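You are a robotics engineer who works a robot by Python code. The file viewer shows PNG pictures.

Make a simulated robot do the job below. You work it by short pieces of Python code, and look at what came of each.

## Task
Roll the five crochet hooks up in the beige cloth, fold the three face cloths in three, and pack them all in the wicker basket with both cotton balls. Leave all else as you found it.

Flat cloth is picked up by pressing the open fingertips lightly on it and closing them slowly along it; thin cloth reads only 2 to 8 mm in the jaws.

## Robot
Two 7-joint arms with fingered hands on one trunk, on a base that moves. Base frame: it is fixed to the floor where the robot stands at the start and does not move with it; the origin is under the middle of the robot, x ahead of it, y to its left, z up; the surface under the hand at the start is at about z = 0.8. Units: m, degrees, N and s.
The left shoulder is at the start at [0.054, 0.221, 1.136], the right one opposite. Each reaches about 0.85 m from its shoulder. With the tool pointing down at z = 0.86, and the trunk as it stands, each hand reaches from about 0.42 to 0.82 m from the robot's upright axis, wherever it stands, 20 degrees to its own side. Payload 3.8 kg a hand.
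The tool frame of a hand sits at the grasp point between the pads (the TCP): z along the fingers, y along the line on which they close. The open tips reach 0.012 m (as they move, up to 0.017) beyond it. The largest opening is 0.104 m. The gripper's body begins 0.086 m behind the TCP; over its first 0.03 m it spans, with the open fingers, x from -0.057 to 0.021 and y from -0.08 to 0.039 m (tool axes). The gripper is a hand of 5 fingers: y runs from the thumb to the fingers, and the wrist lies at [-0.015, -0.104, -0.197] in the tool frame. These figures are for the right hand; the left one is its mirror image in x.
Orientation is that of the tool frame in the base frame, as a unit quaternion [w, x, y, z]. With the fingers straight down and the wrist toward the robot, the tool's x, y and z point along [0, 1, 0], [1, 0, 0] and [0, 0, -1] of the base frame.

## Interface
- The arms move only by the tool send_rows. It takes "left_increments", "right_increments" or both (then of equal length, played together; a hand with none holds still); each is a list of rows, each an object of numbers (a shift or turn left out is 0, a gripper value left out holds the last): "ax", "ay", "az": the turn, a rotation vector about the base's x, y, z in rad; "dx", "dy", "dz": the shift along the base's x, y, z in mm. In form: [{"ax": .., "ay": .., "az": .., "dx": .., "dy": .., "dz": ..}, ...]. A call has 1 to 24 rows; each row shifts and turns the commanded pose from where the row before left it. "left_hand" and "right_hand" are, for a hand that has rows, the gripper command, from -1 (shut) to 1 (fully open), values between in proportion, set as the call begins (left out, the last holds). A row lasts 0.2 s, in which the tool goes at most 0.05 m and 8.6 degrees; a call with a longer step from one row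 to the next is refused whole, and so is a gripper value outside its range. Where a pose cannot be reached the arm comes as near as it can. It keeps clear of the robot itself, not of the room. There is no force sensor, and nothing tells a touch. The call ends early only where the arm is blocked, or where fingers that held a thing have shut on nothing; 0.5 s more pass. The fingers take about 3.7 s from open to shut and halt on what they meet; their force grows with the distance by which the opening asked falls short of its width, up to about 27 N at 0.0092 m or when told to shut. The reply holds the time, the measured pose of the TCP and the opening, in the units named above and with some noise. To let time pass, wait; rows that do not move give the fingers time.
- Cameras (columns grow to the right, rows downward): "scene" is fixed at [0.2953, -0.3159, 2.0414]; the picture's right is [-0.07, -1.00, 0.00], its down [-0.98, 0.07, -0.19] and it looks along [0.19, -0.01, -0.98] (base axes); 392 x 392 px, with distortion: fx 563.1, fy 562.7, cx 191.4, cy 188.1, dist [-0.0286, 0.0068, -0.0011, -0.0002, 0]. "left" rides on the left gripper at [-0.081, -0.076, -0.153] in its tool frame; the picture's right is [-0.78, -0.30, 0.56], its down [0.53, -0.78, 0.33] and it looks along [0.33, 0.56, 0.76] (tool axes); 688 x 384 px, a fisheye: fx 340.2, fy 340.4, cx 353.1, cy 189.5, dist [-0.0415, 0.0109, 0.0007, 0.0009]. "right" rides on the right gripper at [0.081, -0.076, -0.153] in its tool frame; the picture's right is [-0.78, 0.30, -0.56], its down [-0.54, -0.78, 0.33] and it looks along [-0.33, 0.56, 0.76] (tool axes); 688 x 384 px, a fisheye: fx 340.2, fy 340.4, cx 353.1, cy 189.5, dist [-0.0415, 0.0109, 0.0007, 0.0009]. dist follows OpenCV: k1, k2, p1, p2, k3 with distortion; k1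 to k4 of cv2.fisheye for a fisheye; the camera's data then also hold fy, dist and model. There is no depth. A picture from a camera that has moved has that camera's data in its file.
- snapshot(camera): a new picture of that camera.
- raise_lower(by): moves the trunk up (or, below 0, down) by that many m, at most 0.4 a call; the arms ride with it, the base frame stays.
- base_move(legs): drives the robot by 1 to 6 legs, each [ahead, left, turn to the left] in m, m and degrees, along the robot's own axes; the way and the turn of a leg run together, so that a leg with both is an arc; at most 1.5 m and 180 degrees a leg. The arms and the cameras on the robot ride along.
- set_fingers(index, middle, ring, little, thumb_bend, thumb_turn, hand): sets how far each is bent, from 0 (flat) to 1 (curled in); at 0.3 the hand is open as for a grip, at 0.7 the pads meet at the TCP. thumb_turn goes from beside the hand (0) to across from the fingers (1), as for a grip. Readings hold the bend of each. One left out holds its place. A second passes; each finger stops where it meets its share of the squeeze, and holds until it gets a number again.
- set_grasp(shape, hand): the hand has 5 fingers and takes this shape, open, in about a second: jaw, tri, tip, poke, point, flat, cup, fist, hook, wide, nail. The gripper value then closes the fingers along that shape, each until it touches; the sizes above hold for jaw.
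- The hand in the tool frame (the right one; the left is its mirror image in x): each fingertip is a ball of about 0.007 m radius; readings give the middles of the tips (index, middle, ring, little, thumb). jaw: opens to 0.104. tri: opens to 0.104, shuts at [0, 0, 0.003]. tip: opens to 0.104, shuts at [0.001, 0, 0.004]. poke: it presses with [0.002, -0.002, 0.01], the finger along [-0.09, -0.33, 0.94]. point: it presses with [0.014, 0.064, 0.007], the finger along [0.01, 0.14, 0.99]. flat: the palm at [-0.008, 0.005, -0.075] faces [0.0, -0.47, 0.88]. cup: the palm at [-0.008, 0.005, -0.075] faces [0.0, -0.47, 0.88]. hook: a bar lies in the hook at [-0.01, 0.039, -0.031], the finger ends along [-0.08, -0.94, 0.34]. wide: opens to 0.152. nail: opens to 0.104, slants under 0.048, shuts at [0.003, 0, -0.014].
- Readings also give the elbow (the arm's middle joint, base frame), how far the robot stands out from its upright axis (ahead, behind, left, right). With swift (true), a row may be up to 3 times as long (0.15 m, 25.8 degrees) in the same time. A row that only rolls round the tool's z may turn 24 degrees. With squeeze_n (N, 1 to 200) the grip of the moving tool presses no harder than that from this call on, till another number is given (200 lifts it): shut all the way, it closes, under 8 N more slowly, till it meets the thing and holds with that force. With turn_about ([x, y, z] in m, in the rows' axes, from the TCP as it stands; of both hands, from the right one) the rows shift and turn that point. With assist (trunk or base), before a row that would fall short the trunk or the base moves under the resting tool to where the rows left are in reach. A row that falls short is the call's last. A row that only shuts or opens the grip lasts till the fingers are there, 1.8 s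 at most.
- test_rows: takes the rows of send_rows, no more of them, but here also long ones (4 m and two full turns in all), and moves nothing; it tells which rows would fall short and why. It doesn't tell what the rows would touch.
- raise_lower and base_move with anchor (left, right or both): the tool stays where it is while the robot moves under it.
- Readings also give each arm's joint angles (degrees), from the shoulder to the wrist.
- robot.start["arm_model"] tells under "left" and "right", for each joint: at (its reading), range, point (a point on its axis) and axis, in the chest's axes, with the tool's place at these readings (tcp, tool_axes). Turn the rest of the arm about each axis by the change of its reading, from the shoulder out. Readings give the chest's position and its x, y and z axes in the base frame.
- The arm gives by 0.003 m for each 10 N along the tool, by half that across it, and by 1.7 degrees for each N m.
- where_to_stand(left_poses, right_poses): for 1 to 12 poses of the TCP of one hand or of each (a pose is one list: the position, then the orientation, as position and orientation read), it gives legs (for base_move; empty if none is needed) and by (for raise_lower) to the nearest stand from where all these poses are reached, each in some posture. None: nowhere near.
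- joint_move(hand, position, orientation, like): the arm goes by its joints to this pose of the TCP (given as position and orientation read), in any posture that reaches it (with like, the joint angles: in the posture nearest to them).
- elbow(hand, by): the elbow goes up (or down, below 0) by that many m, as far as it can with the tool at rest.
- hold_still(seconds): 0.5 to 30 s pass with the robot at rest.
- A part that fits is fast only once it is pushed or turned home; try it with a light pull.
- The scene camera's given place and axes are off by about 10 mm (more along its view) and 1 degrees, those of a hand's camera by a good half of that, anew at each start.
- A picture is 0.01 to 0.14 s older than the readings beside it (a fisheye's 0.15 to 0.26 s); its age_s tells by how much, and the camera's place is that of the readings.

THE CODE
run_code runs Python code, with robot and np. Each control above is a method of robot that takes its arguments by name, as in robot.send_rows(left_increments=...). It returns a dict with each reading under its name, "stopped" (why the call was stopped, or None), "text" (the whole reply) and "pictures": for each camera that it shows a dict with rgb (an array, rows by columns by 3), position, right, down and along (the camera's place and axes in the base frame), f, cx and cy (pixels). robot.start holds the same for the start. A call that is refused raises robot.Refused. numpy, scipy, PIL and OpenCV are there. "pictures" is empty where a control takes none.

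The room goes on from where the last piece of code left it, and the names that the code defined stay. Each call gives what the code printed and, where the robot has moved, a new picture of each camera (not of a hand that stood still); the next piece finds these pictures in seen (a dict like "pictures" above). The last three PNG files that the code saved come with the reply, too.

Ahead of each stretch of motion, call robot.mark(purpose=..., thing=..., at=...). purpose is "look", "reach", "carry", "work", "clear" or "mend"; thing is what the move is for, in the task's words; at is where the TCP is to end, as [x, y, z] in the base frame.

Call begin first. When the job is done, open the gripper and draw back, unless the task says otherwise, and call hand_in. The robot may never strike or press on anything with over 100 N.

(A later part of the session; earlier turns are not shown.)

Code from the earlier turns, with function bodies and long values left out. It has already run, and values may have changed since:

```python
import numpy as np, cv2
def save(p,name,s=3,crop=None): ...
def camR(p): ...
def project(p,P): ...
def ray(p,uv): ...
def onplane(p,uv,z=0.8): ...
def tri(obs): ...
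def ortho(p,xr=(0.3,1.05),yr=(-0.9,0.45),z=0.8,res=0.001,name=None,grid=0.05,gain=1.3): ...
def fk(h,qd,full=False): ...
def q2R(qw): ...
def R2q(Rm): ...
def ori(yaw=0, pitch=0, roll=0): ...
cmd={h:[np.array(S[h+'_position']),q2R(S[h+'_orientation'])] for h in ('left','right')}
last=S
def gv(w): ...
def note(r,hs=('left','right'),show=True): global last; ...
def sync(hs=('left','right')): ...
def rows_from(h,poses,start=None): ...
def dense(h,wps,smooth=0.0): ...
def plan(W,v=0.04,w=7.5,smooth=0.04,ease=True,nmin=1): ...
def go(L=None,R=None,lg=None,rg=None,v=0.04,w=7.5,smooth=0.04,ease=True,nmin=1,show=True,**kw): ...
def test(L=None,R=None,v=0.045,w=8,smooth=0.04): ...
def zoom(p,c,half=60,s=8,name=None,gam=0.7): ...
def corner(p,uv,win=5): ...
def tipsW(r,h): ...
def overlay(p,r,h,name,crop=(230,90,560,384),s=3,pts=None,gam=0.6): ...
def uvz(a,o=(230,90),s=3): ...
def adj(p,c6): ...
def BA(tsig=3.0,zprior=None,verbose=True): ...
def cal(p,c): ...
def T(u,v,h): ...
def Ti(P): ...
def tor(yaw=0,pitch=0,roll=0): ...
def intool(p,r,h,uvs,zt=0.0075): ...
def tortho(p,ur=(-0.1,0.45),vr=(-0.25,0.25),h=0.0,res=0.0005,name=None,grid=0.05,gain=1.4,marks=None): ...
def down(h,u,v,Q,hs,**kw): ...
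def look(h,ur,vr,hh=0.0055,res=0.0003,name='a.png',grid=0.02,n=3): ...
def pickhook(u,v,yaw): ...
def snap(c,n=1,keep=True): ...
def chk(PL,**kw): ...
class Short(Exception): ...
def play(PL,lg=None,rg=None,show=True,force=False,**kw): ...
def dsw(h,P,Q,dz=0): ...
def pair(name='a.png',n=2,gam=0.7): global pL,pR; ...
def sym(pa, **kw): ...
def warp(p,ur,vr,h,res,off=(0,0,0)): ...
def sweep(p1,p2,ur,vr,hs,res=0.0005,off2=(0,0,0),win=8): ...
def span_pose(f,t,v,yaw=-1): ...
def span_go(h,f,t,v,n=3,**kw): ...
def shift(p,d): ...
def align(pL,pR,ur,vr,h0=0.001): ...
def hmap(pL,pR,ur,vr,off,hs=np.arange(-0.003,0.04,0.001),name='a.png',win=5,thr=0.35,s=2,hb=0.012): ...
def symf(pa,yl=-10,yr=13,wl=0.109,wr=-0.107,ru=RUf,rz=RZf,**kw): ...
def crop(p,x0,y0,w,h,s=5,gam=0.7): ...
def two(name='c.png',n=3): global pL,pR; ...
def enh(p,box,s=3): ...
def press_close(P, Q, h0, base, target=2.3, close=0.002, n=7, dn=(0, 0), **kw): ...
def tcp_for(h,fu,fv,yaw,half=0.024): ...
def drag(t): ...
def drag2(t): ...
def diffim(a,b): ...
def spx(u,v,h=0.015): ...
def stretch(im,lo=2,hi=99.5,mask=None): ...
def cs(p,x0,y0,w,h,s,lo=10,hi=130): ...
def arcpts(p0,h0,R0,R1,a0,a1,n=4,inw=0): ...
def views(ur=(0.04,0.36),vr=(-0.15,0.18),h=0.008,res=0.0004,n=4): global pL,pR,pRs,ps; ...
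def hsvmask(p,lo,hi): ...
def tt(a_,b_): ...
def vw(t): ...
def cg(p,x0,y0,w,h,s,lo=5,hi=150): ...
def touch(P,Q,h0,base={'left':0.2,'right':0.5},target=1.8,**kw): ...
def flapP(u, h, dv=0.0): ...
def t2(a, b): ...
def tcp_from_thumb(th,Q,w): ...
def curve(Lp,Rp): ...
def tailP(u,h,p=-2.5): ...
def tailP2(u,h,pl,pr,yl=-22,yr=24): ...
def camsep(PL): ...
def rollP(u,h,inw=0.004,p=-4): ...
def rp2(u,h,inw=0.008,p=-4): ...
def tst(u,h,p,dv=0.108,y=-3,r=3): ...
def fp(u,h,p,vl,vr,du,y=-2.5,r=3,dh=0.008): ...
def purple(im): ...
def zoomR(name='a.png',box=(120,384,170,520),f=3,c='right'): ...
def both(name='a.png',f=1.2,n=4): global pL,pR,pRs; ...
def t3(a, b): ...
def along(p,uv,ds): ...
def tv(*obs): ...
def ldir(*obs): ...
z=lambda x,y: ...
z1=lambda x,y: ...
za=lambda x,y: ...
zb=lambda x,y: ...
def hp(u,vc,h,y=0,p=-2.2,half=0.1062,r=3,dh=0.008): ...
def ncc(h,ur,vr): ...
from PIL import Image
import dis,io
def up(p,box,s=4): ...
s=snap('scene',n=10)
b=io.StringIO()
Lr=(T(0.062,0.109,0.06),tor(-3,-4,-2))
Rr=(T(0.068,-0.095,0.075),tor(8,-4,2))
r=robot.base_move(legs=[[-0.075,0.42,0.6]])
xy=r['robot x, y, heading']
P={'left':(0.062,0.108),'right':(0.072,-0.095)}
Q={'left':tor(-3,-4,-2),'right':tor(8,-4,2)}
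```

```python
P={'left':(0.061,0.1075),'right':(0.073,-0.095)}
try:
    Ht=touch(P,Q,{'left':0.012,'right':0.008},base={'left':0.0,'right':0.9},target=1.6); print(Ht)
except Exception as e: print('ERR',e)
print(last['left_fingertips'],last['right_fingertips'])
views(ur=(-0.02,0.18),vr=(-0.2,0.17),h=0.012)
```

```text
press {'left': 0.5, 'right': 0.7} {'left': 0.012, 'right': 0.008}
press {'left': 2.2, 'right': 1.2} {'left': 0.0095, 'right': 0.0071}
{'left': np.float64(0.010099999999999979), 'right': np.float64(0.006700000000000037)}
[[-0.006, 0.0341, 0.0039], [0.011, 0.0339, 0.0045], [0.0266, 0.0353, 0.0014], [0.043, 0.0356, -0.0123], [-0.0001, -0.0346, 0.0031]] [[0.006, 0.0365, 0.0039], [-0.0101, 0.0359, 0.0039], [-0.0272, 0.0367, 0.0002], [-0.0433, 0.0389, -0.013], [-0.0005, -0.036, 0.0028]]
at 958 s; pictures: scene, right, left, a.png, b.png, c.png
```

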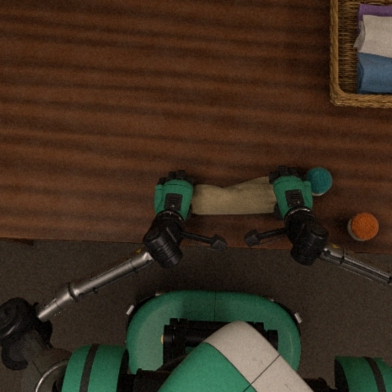

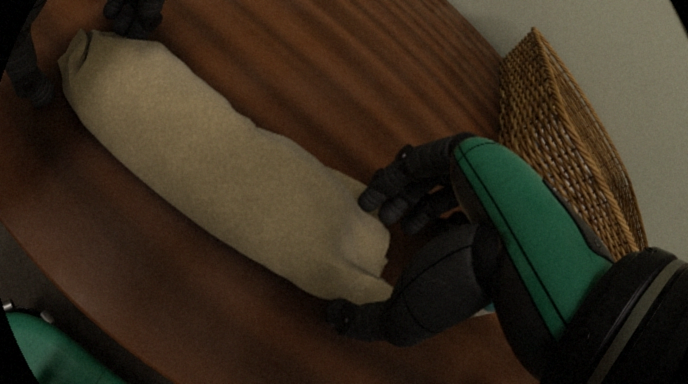

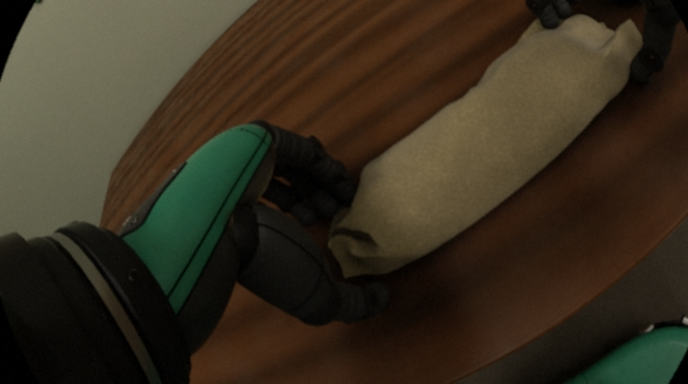

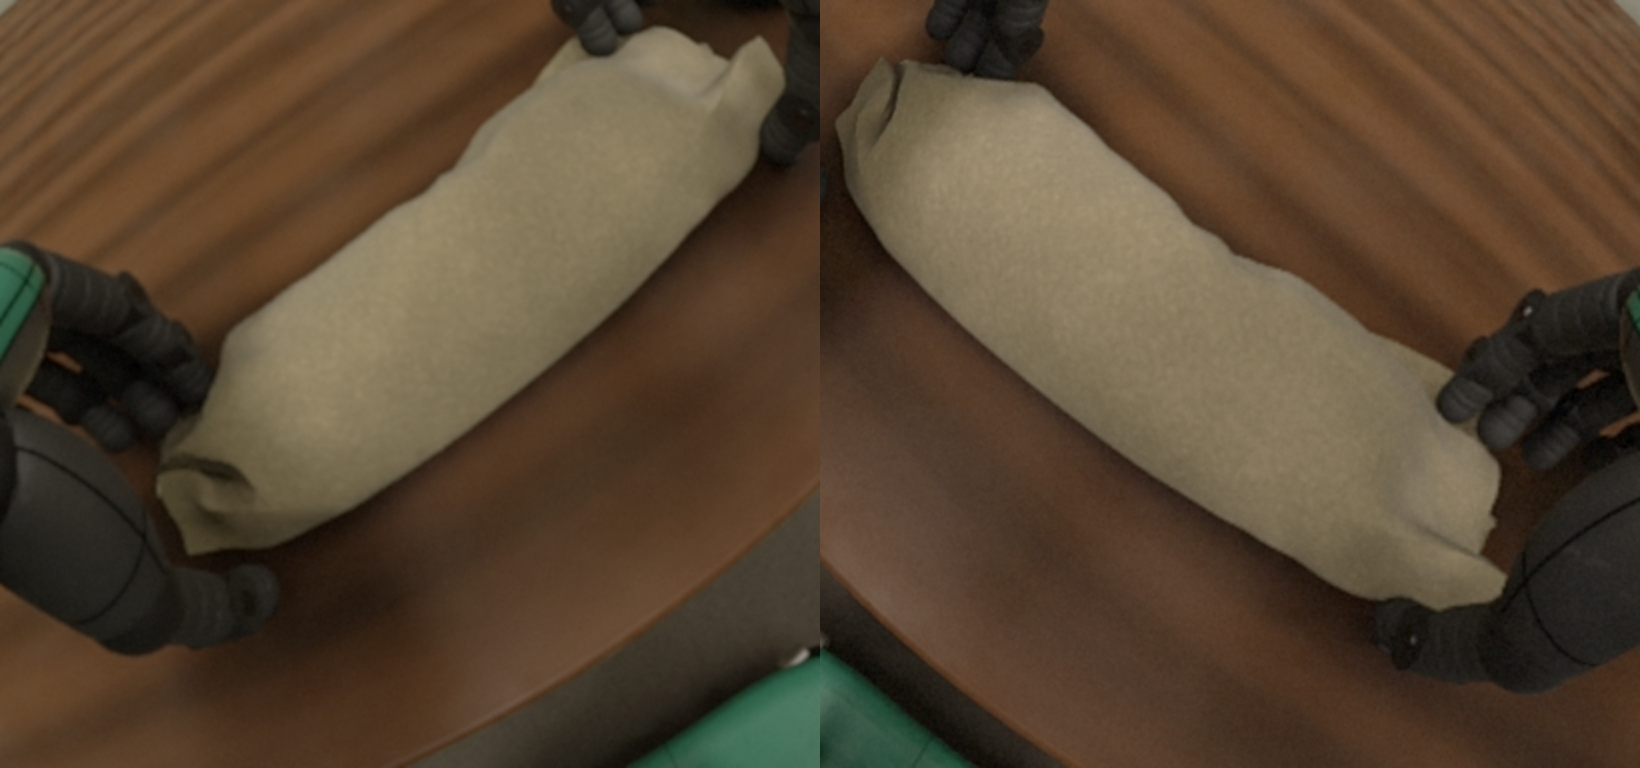

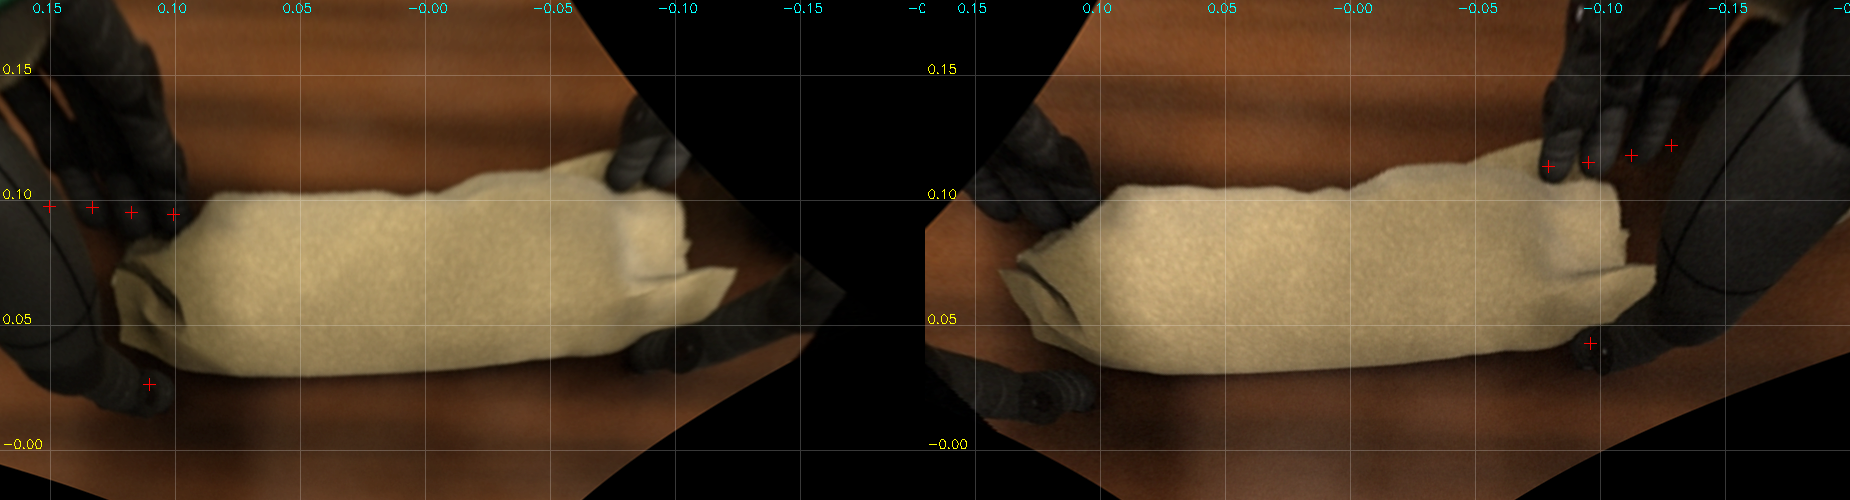

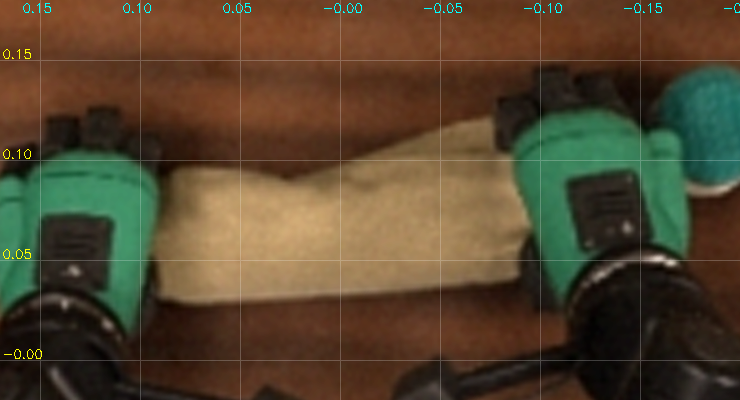

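```python
try:
    press_close(P,Q,{'left':0.010,'right':0.0065},{'left':0.0,'right':0.5},target=1.8,close=0.002,n=9)
except Exception as e: print('ERR',e)
views(ur=(-0.02,0.18),vr=(-0.2,0.17),h=0.012)
```

```text
press {'left': np.float64(2.1), 'right': np.float64(0.9)} {'left': 0.01, 'right': 0.0065}
left t 963.2 p [ 0.4851 -0.3075  0.8143] err mm [-0.8  0.1  2. ] rot [-0.4 -0.2 -0. ] w 0.0 q [27.4, 41.2, -46.1, 131.3, 10.7, -82.7, 56.2]
right t 963.2 p [ 0.47   -0.5094  0.8109] err mm [-0.6  0.5  3.3] rot [0. 0. 0.] w 0.0 q [51.8, 54.6, -69.2, 129.6, 21.8, -71.8, 68.2]
left [[-0.0062, 0.0047, 0.0051], [0.0107, 0.0021, 0.0029], [0.0277, -0.0006, -0.0002], [0.0431, 0.0019, -0.0126], [-0.0012, -0.0107, 0.0039]]
right [[0.0078, 0.0055, 0.0049], [-0.0061, 0.0039, 0.0053], [-0.0268, -0.0011, 0.001], [-0.0423, 0.0022, -0.0125], [0.003, -0.011, 0.0037]]
at 963 s; pictures: scene, right, left, a.png, b.png, c.png
```

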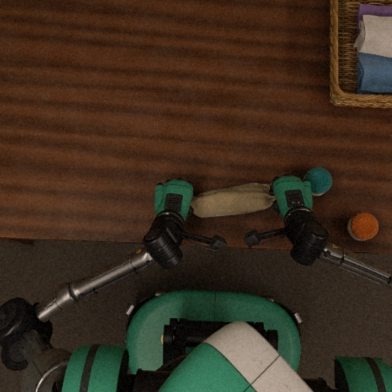

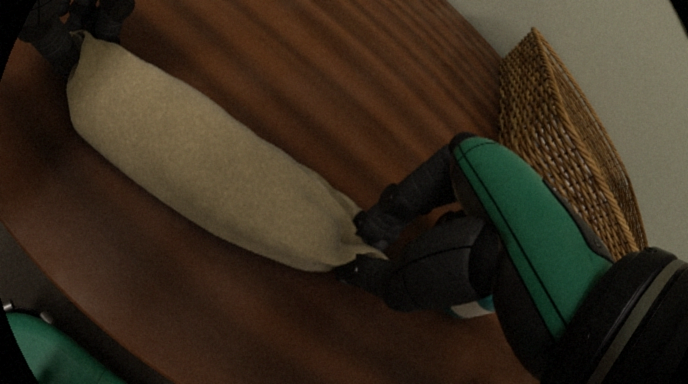

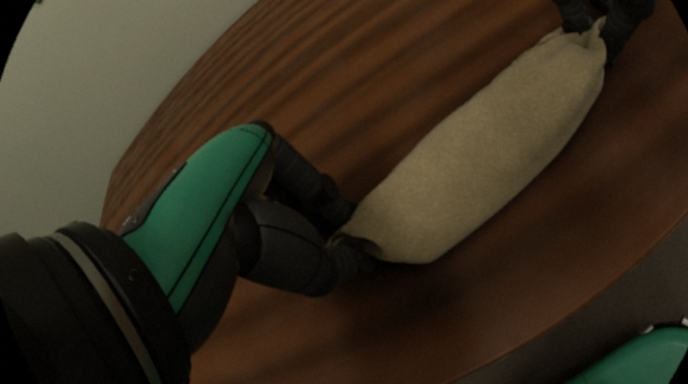

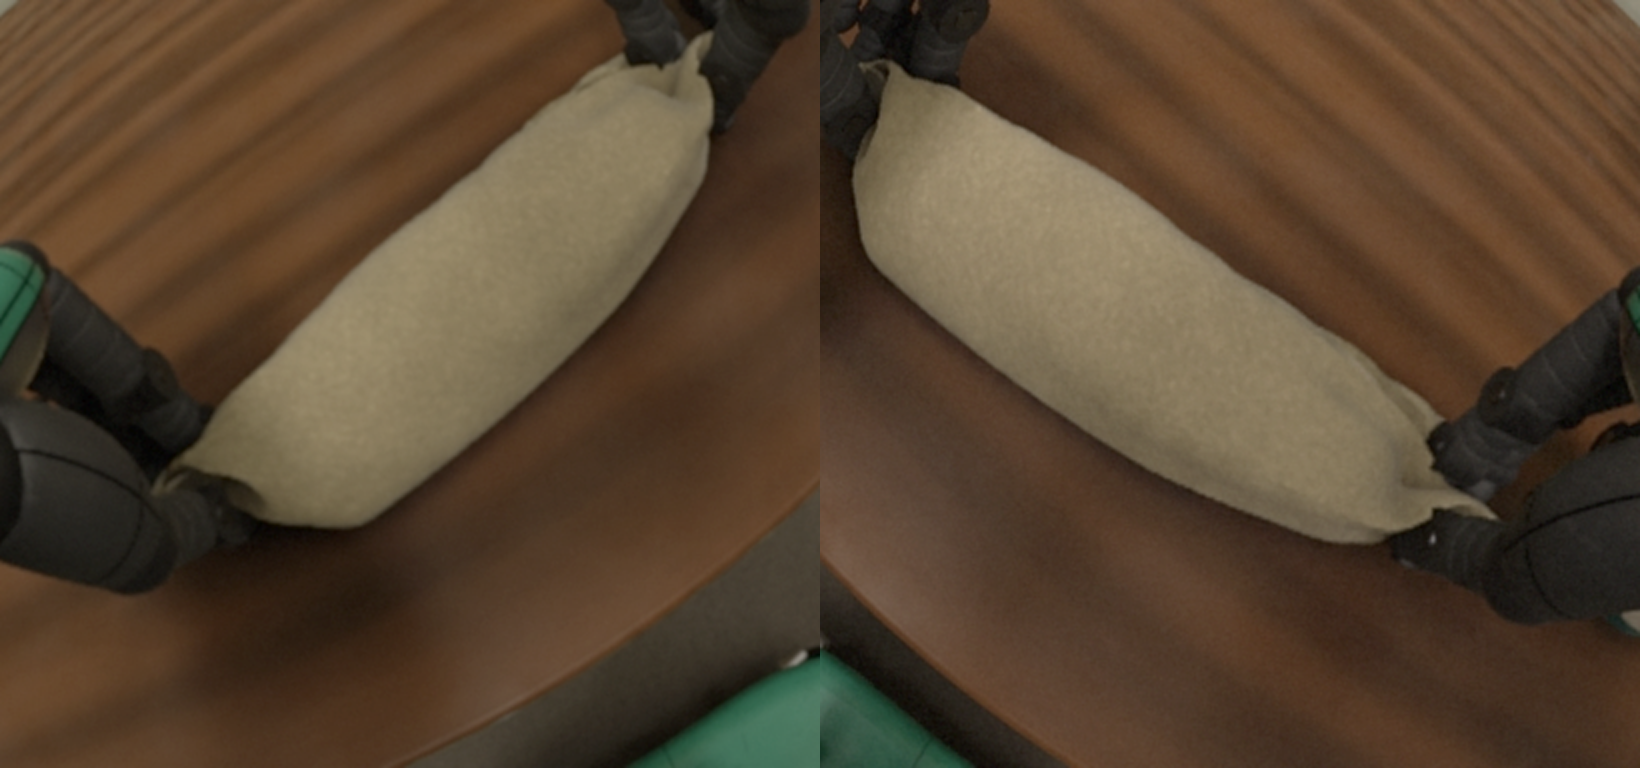

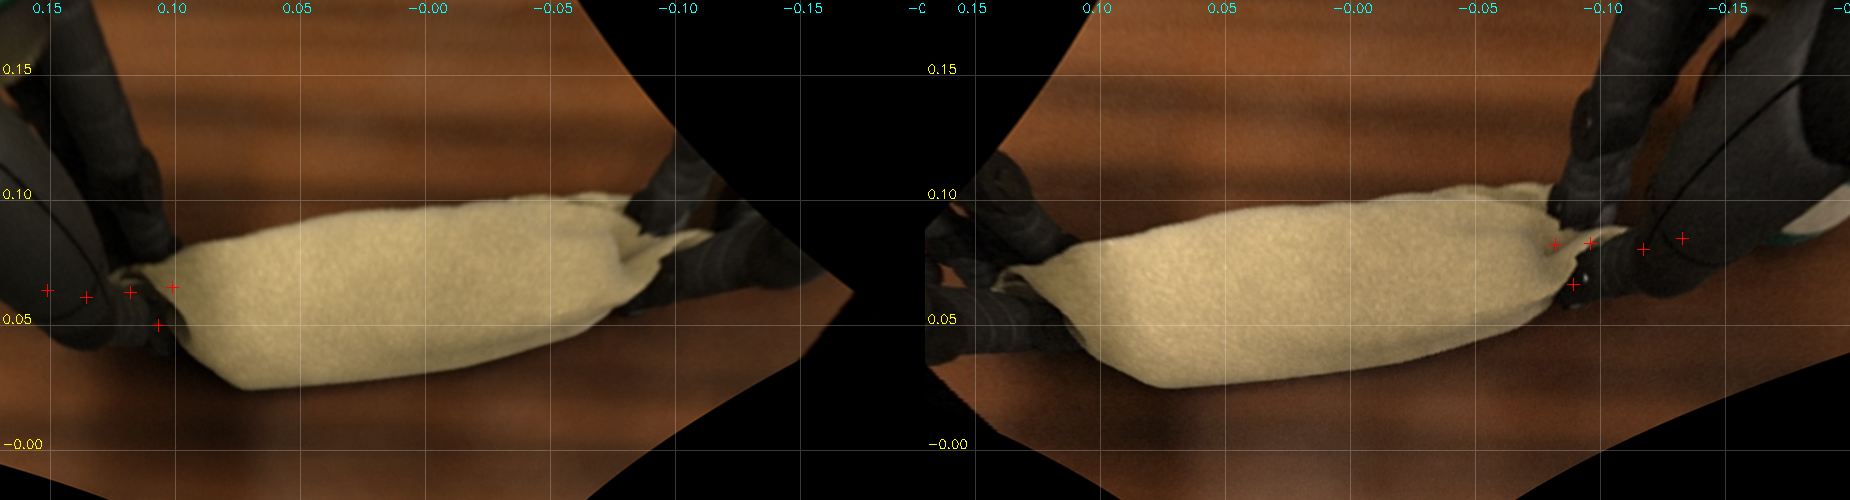

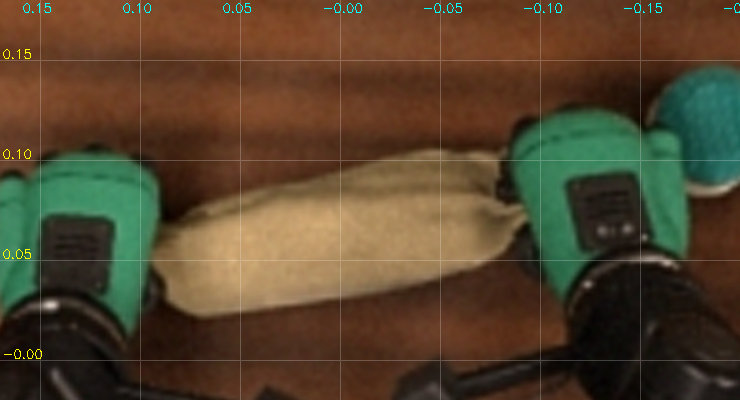

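```python
robot.mark(purpose='carry',thing='roll of crochet hooks in the beige cloth',at=[float(x) for x in T(0.372,-0.305,0.045)])
try:
    go(L=[(T(0.061,0.1035,0.034),Q['left'])],R=[(T(0.072,-0.091,0.030),Q['right'])],v=0.007)
except Exception as e: print('ERR',e)
print(last['left_fingertips'],last['right_fingertips'])
views(ur=(-0.02,0.18),vr=(-0.2,0.17),h=0.03)
```

```text
left t 964.7 p [ 0.4853 -0.3102  0.8361] err mm [-0.   1.4  0.1] rot [-0.2 -0.2  0.1] w 0.0 q [29.6, 39.9, -45.0, 133.0, 12.7, -86.8, 55.3]
right t 964.7 p [ 0.4703 -0.5052  0.8334] err mm [0.1 0.6 1.4] rot [-0.1  0.1  0. ] w 0.0 q [55.1, 54.5, -68.9, 131.6, 25.1, -74.9, 68.2]
[[-0.0071, 0.0052, 0.0053], [0.0107, 0.0021, 0.0029], [0.0277, -0.0006, -0.0002], [0.0431, 0.0019, -0.0126], [-0.0025, -0.0093, 0.0039]] [[0.0067, 0.0052, 0.0051], [-0.0054, 0.0043, 0.005], [-0.0268, -0.0011, 0.001], [-0.0423, 0.0022, -0.0125], [0.003, -0.011, 0.0037]]
at 966 s; pictures: scene, right, left, a.png, b.png, c.png
```

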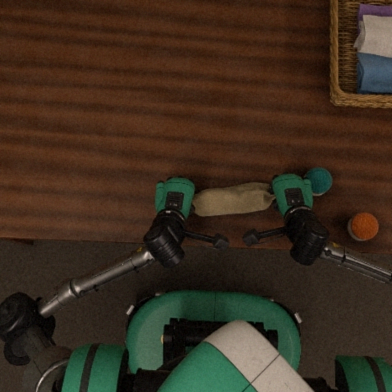

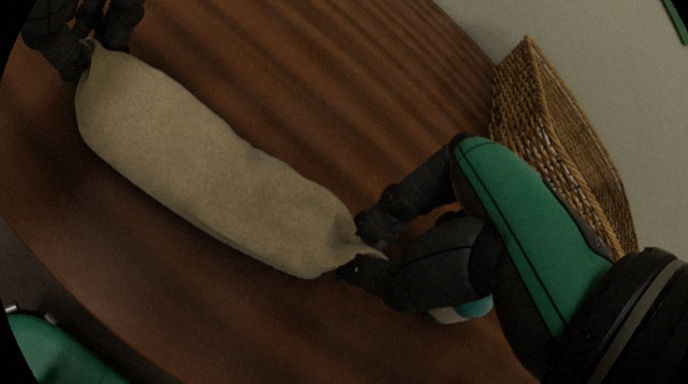

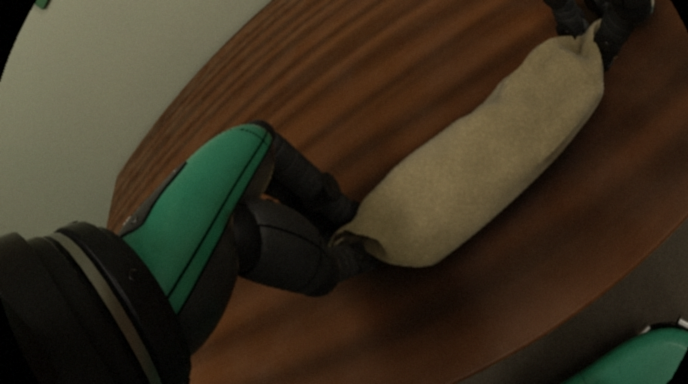

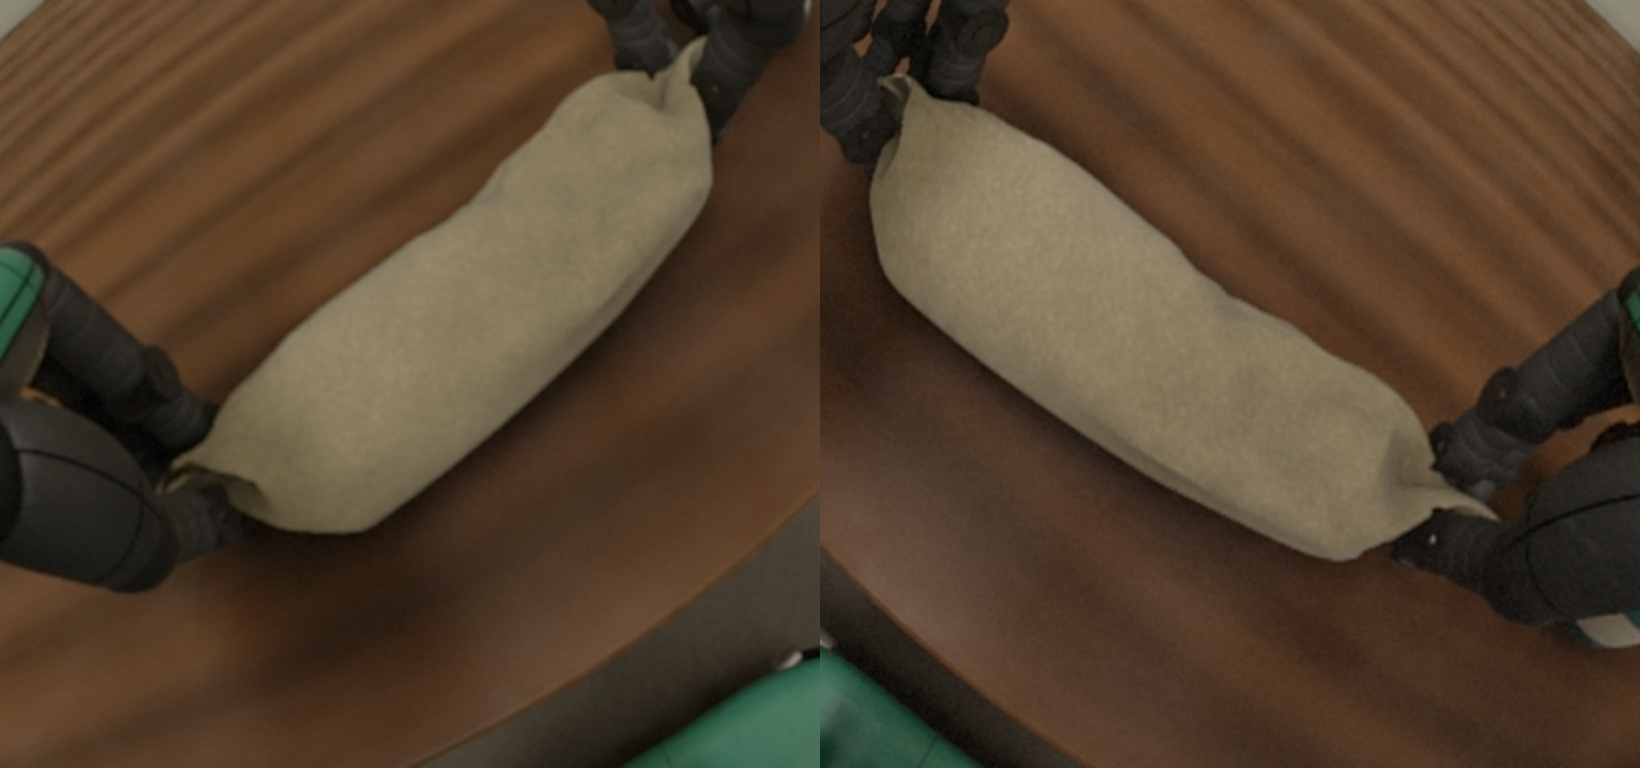

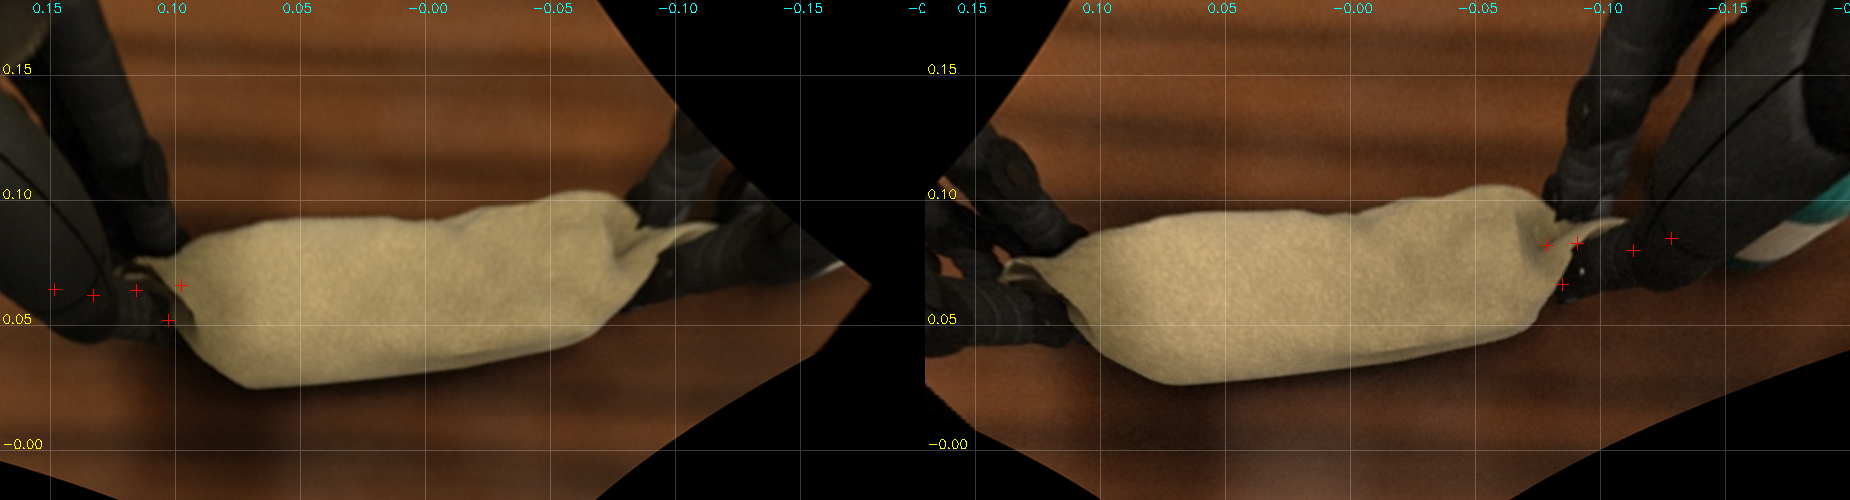

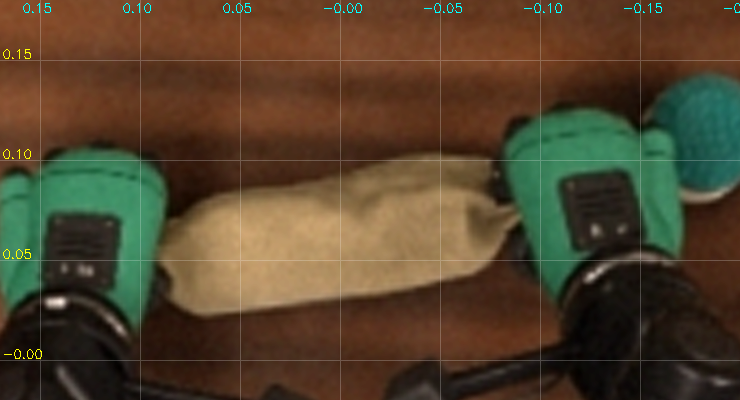

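```python
try:
    go(L=[(T(0.066,0.1015,0.085),Q['left'])],R=[(T(0.074,-0.089,0.080),Q['right'])],v=0.01)
except Exception as e: print('ERR',e)
print(last['left_fingertips'],last['right_fingertips'])
views(ur=(-0.02,0.18),vr=(-0.2,0.17),h=0.075)
```

```text
left t 970.1 p [ 0.4899 -0.3126  0.8866] err mm [-0.1  1.7 -0.4] rot [-0.2 -0.1  0.1] w 0.0 q [35.9, 37.6, -42.2, 135.1, 18.8, -94.8, 53.8]
right t 970.1 p [ 0.4722 -0.5033  0.8831] err mm [-0.2  0.8  1.1] rot [-0.1  0.1 -0.1] w 0.0 q [59.4, 54.0, -64.3, 134.2, 32.6, -80.8, 66.3]
[[-0.0071, 0.0052, 0.0053], [0.0107, 0.0021, 0.0029], [0.0277, -0.0006, -0.0002], [0.0431, 0.0019, -0.0126], [-0.0025, -0.0093, 0.0039]] [[0.0067, 0.0052, 0.0051], [-0.0054, 0.0043, 0.005], [-0.0268, -0.0011, 0.001], [-0.0423, 0.0022, -0.0125], [0.003, -0.011, 0.0037]]
at 972 s; pictures: scene, right, left, a.png, b.png, c.png
```

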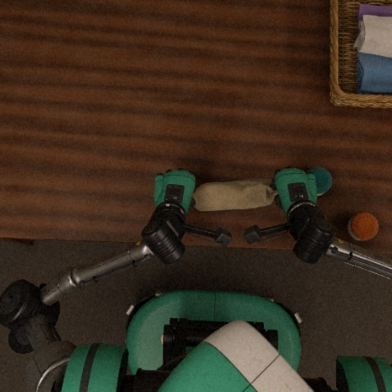

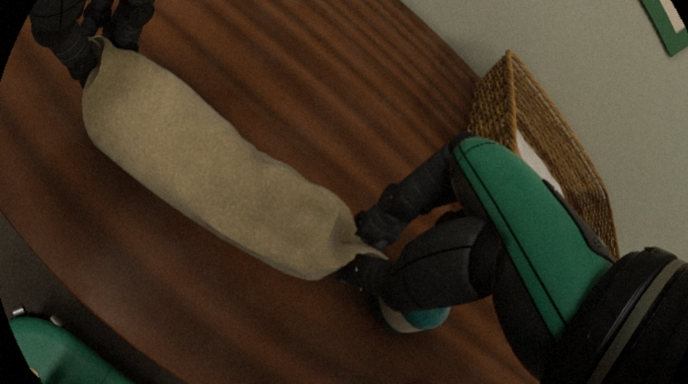

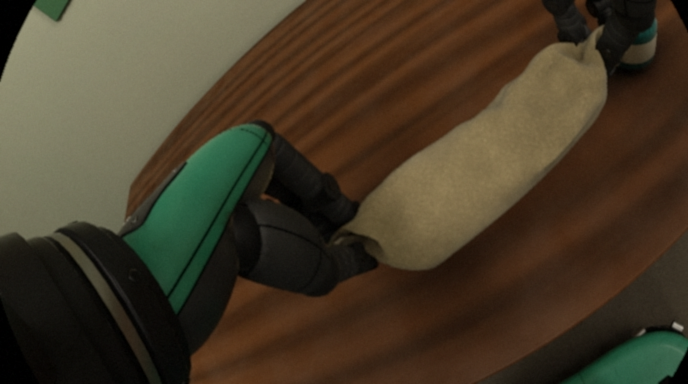

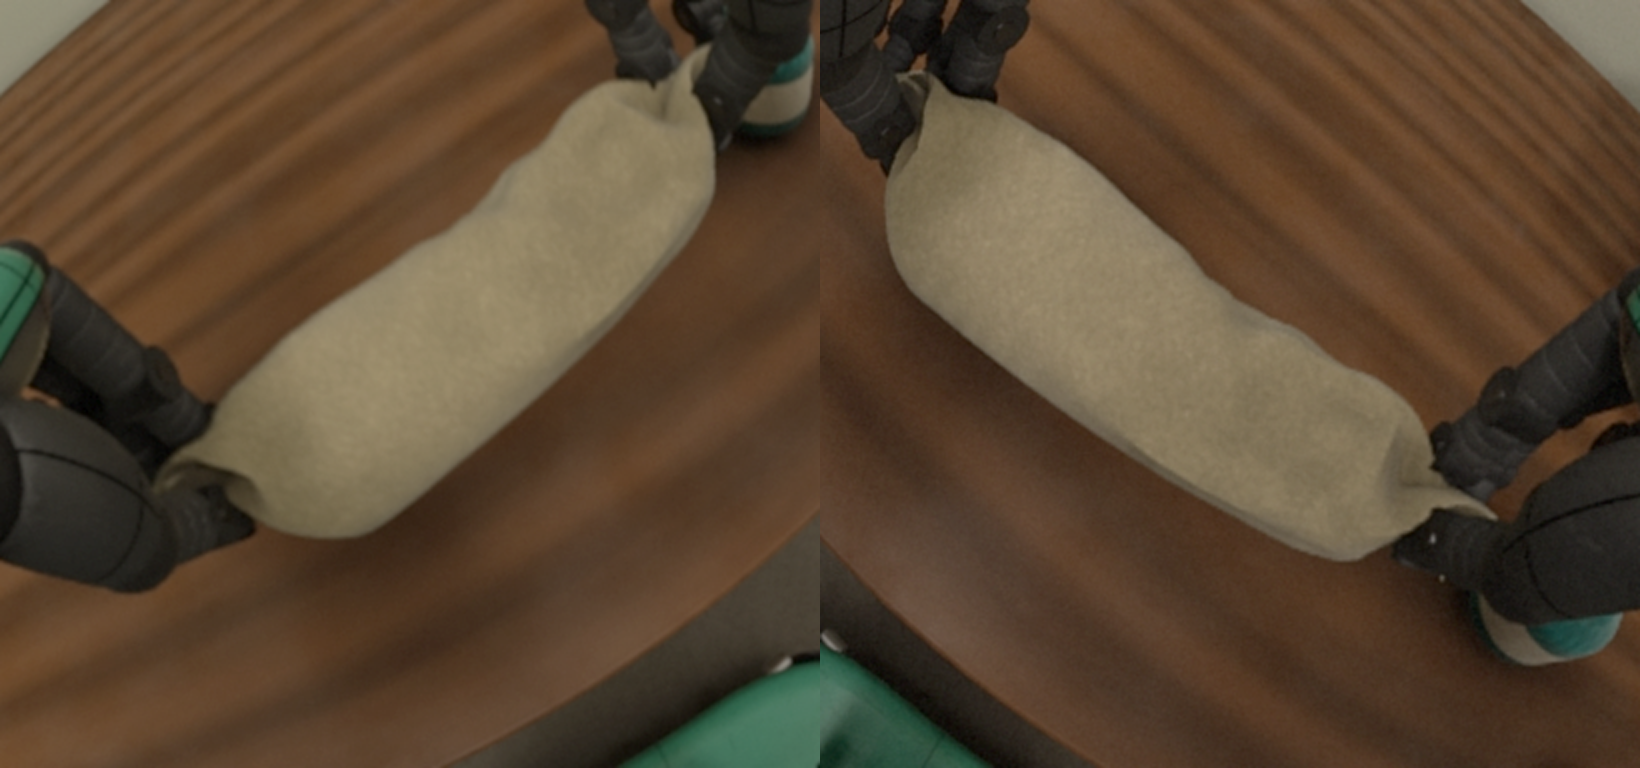

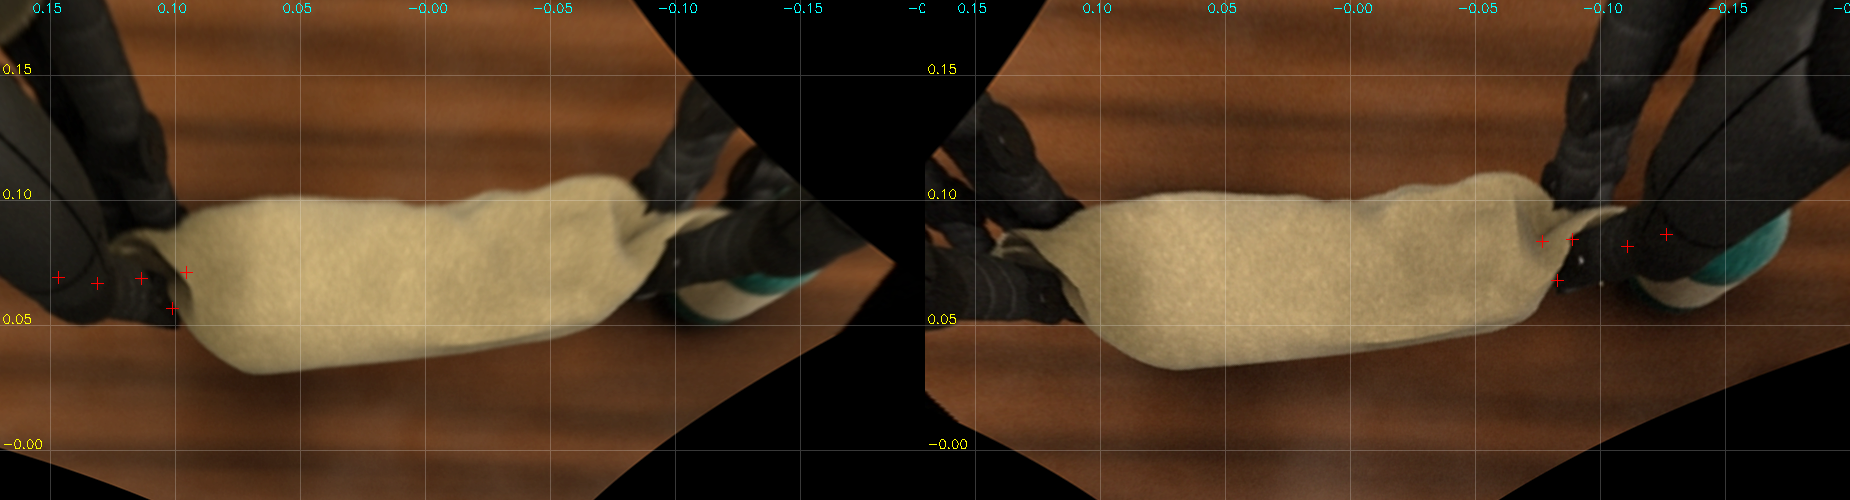

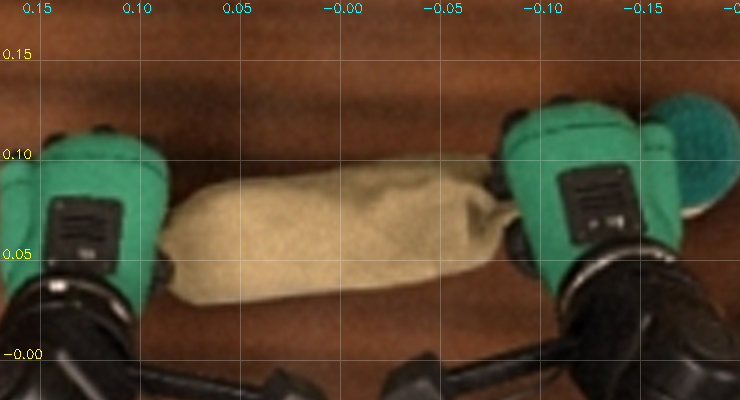

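```python
def rh(u,vc,h,y=-5,p=-4,half=0.09525):
    c,s_=np.cos(np.radians(y)),np.sin(np.radians(y))
    du,dv=-0.004,half
    a=(c*du-s_*dv, s_*du+c*dv)
    return (T(u+a[0],vc+a[1],h),tor(-3+y,p,-2)),(T(u-a[0],vc-a[1],h-0.005),tor(8+y,p,2))
print([np.round(Ti(x[0]),4) for x in rh(0.07,0.00625,0.085,0)])
W=[rh(0.10,0.006,0.15,-3,-5),rh(0.135,0.006,0.195,-5,-7)]
try:
    go(L=[w[0] for w in W],R=[w[1] for w in W],v=0.015)
except Exception as e: print('ERR',e)
print(last['left_fingertips'],last['right_fingertips'])
views(ur=(0.04,0.24),vr=(-0.2,0.17),h=0.19)
```

```text
[array([0.066 , 0.1015, 0.085 ]), array([ 0.074, -0.089,  0.08 ])]
left t 978.5 p [ 0.5626 -0.323   0.9968] err mm [-0.   1.3 -0.2] rot [-0.2 -0.   0. ] w 0.0 q [54.3, 29.7, -34.8, 123.0, 31.6, -99.6, 41.6]
right t 978.5 p [ 0.5284 -0.5117  0.9932] err mm [-0.1  0.2  1.2] rot [-0.1 -0.1  0. ] w 0.0 q [73.2, 46.2, -56.7, 125.9, 43.3, -91.6, 62.8]
[[-0.0071, 0.0052, 0.0053], [0.0107, 0.0021, 0.0029], [0.0277, -0.0006, -0.0002], [0.0431, 0.0019, -0.0126], [-0.0025, -0.0093, 0.0039]] [[0.0067, 0.0052, 0.0051], [-0.0054, 0.0043, 0.005], [-0.0268, -0.0011, 0.001], [-0.0423, 0.0022, -0.0125], [0.003, -0.011, 0.0037]]
at 980 s; pictures: scene, right, left, a.png, b.png, c.png
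```

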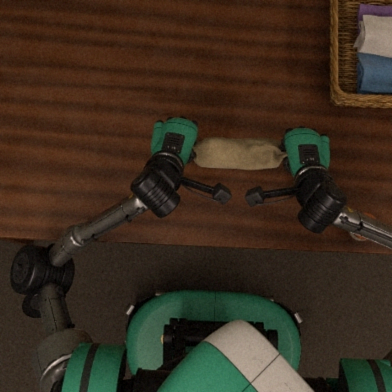

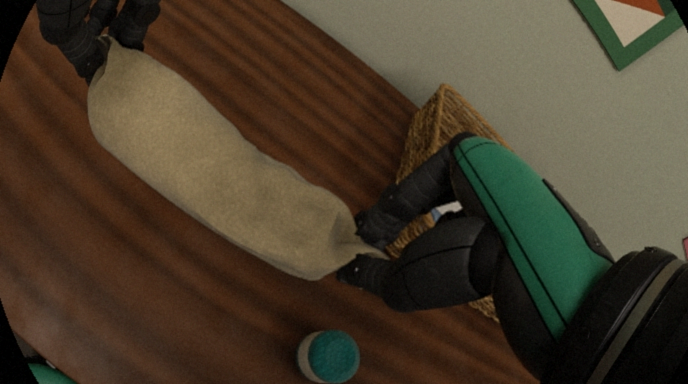

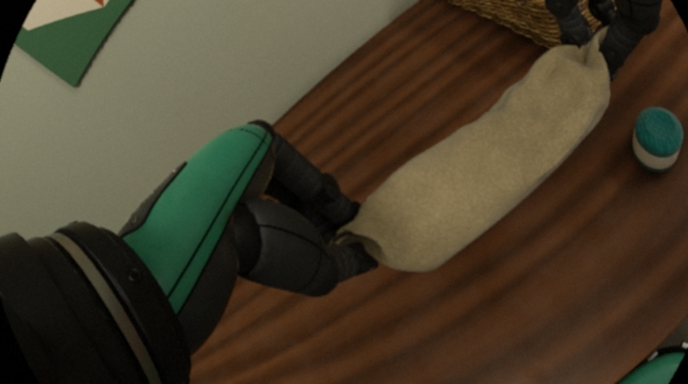

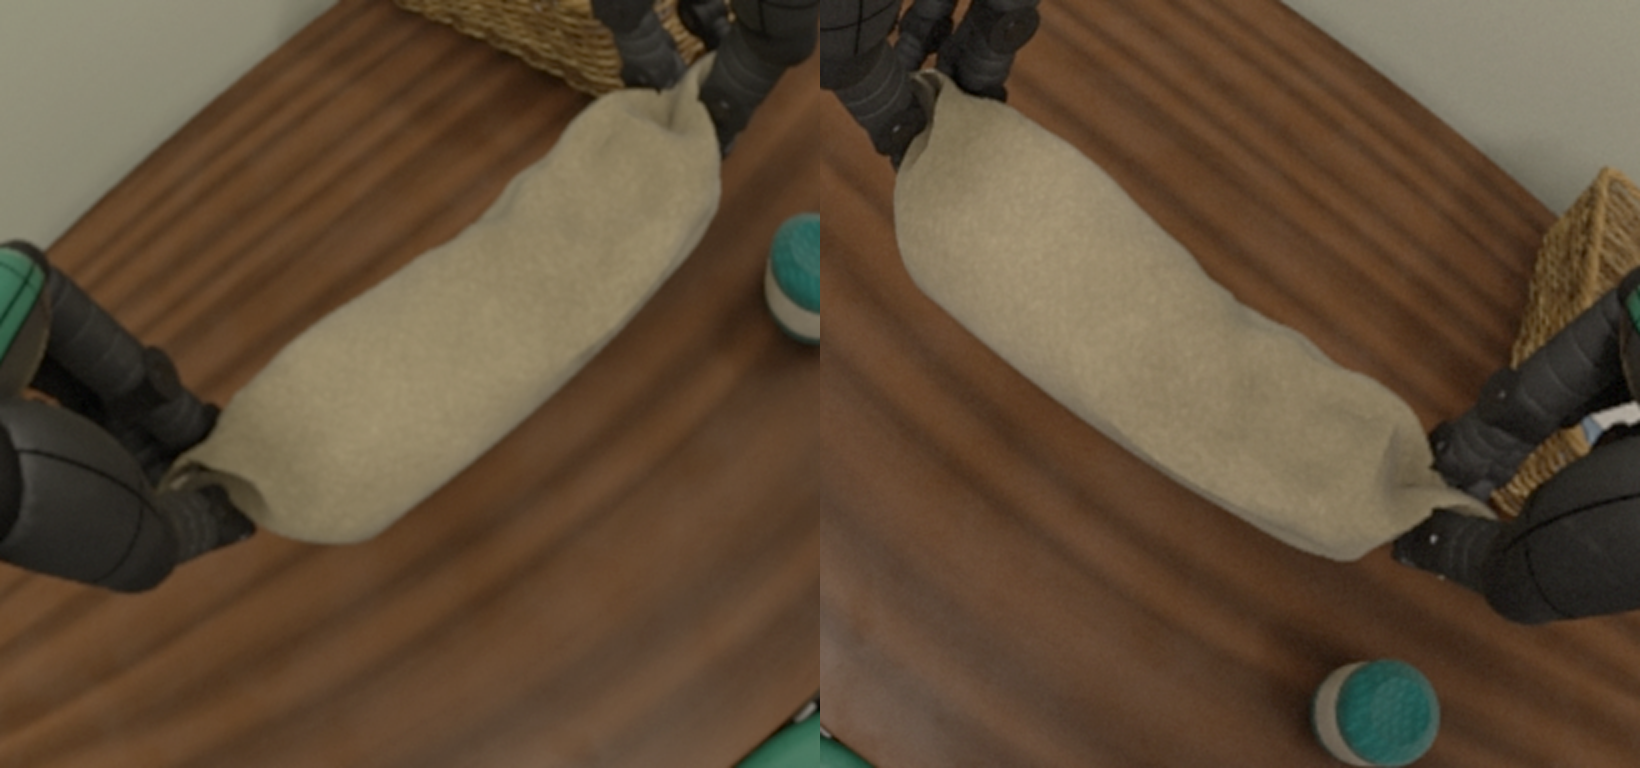

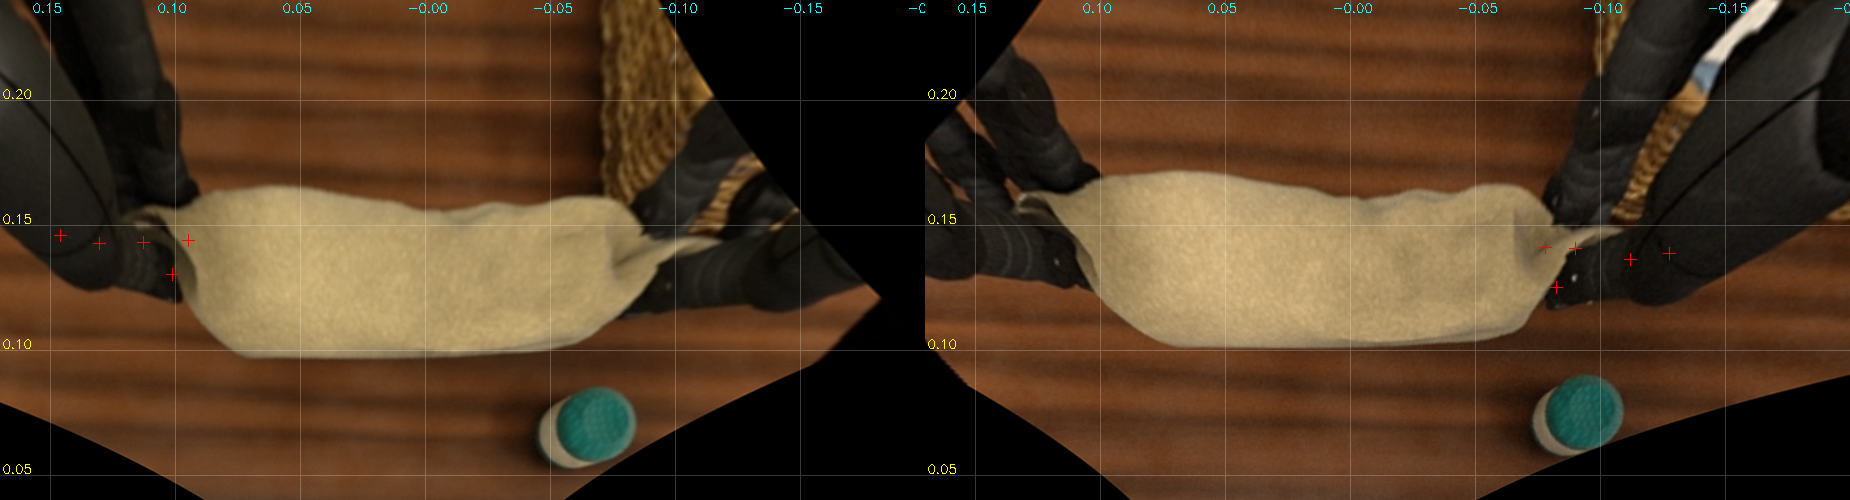

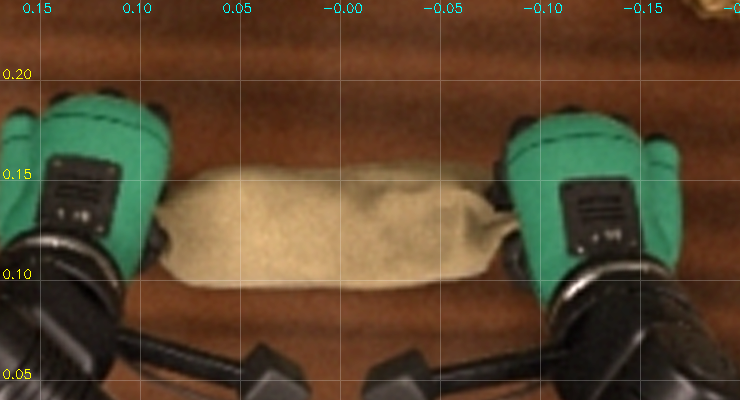

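```python
r=robot.base_move(legs=[[0.048,-0.412,0.4]])
note(r,show=False); sync()
xy=r['robot x, y, heading']; print(r['stopped'], xy, Ti(np.array([xy[0],xy[1],0.8])))
print({k:np.round(Ti(v[0]),4) for k,v in cmd.items()})
print(r['left_fingertips'],r['right_fingertips'])
both('a.png')
s=snap('scene',n=6); Image.fromarray(up(s,(292,60,392,180),8)).save('c.png')
```

```text
None [0.0426, -0.7533, -6.9] [-0.31854481 -0.39352898 -0.002     ]
{'left': array([ 0.1914, -0.2972,  0.1947]), 'right': array([ 0.1839, -0.4887,  0.1906])}
[[-0.0071, 0.0052, 0.0053], [0.0107, 0.0021, 0.0029], [0.0277, -0.0006, -0.0002], [0.0431, 0.0019, -0.0126], [-0.0025, -0.0093, 0.0039]] [[0.0067, 0.0052, 0.0051], [-0.0054, 0.0043, 0.005], [-0.0268, -0.0011, 0.001], [-0.0423, 0.0022, -0.0125], [0.003, -0.011, 0.0037]]
at 1000 s; pictures: scene, right, left, a.png, c.png
```

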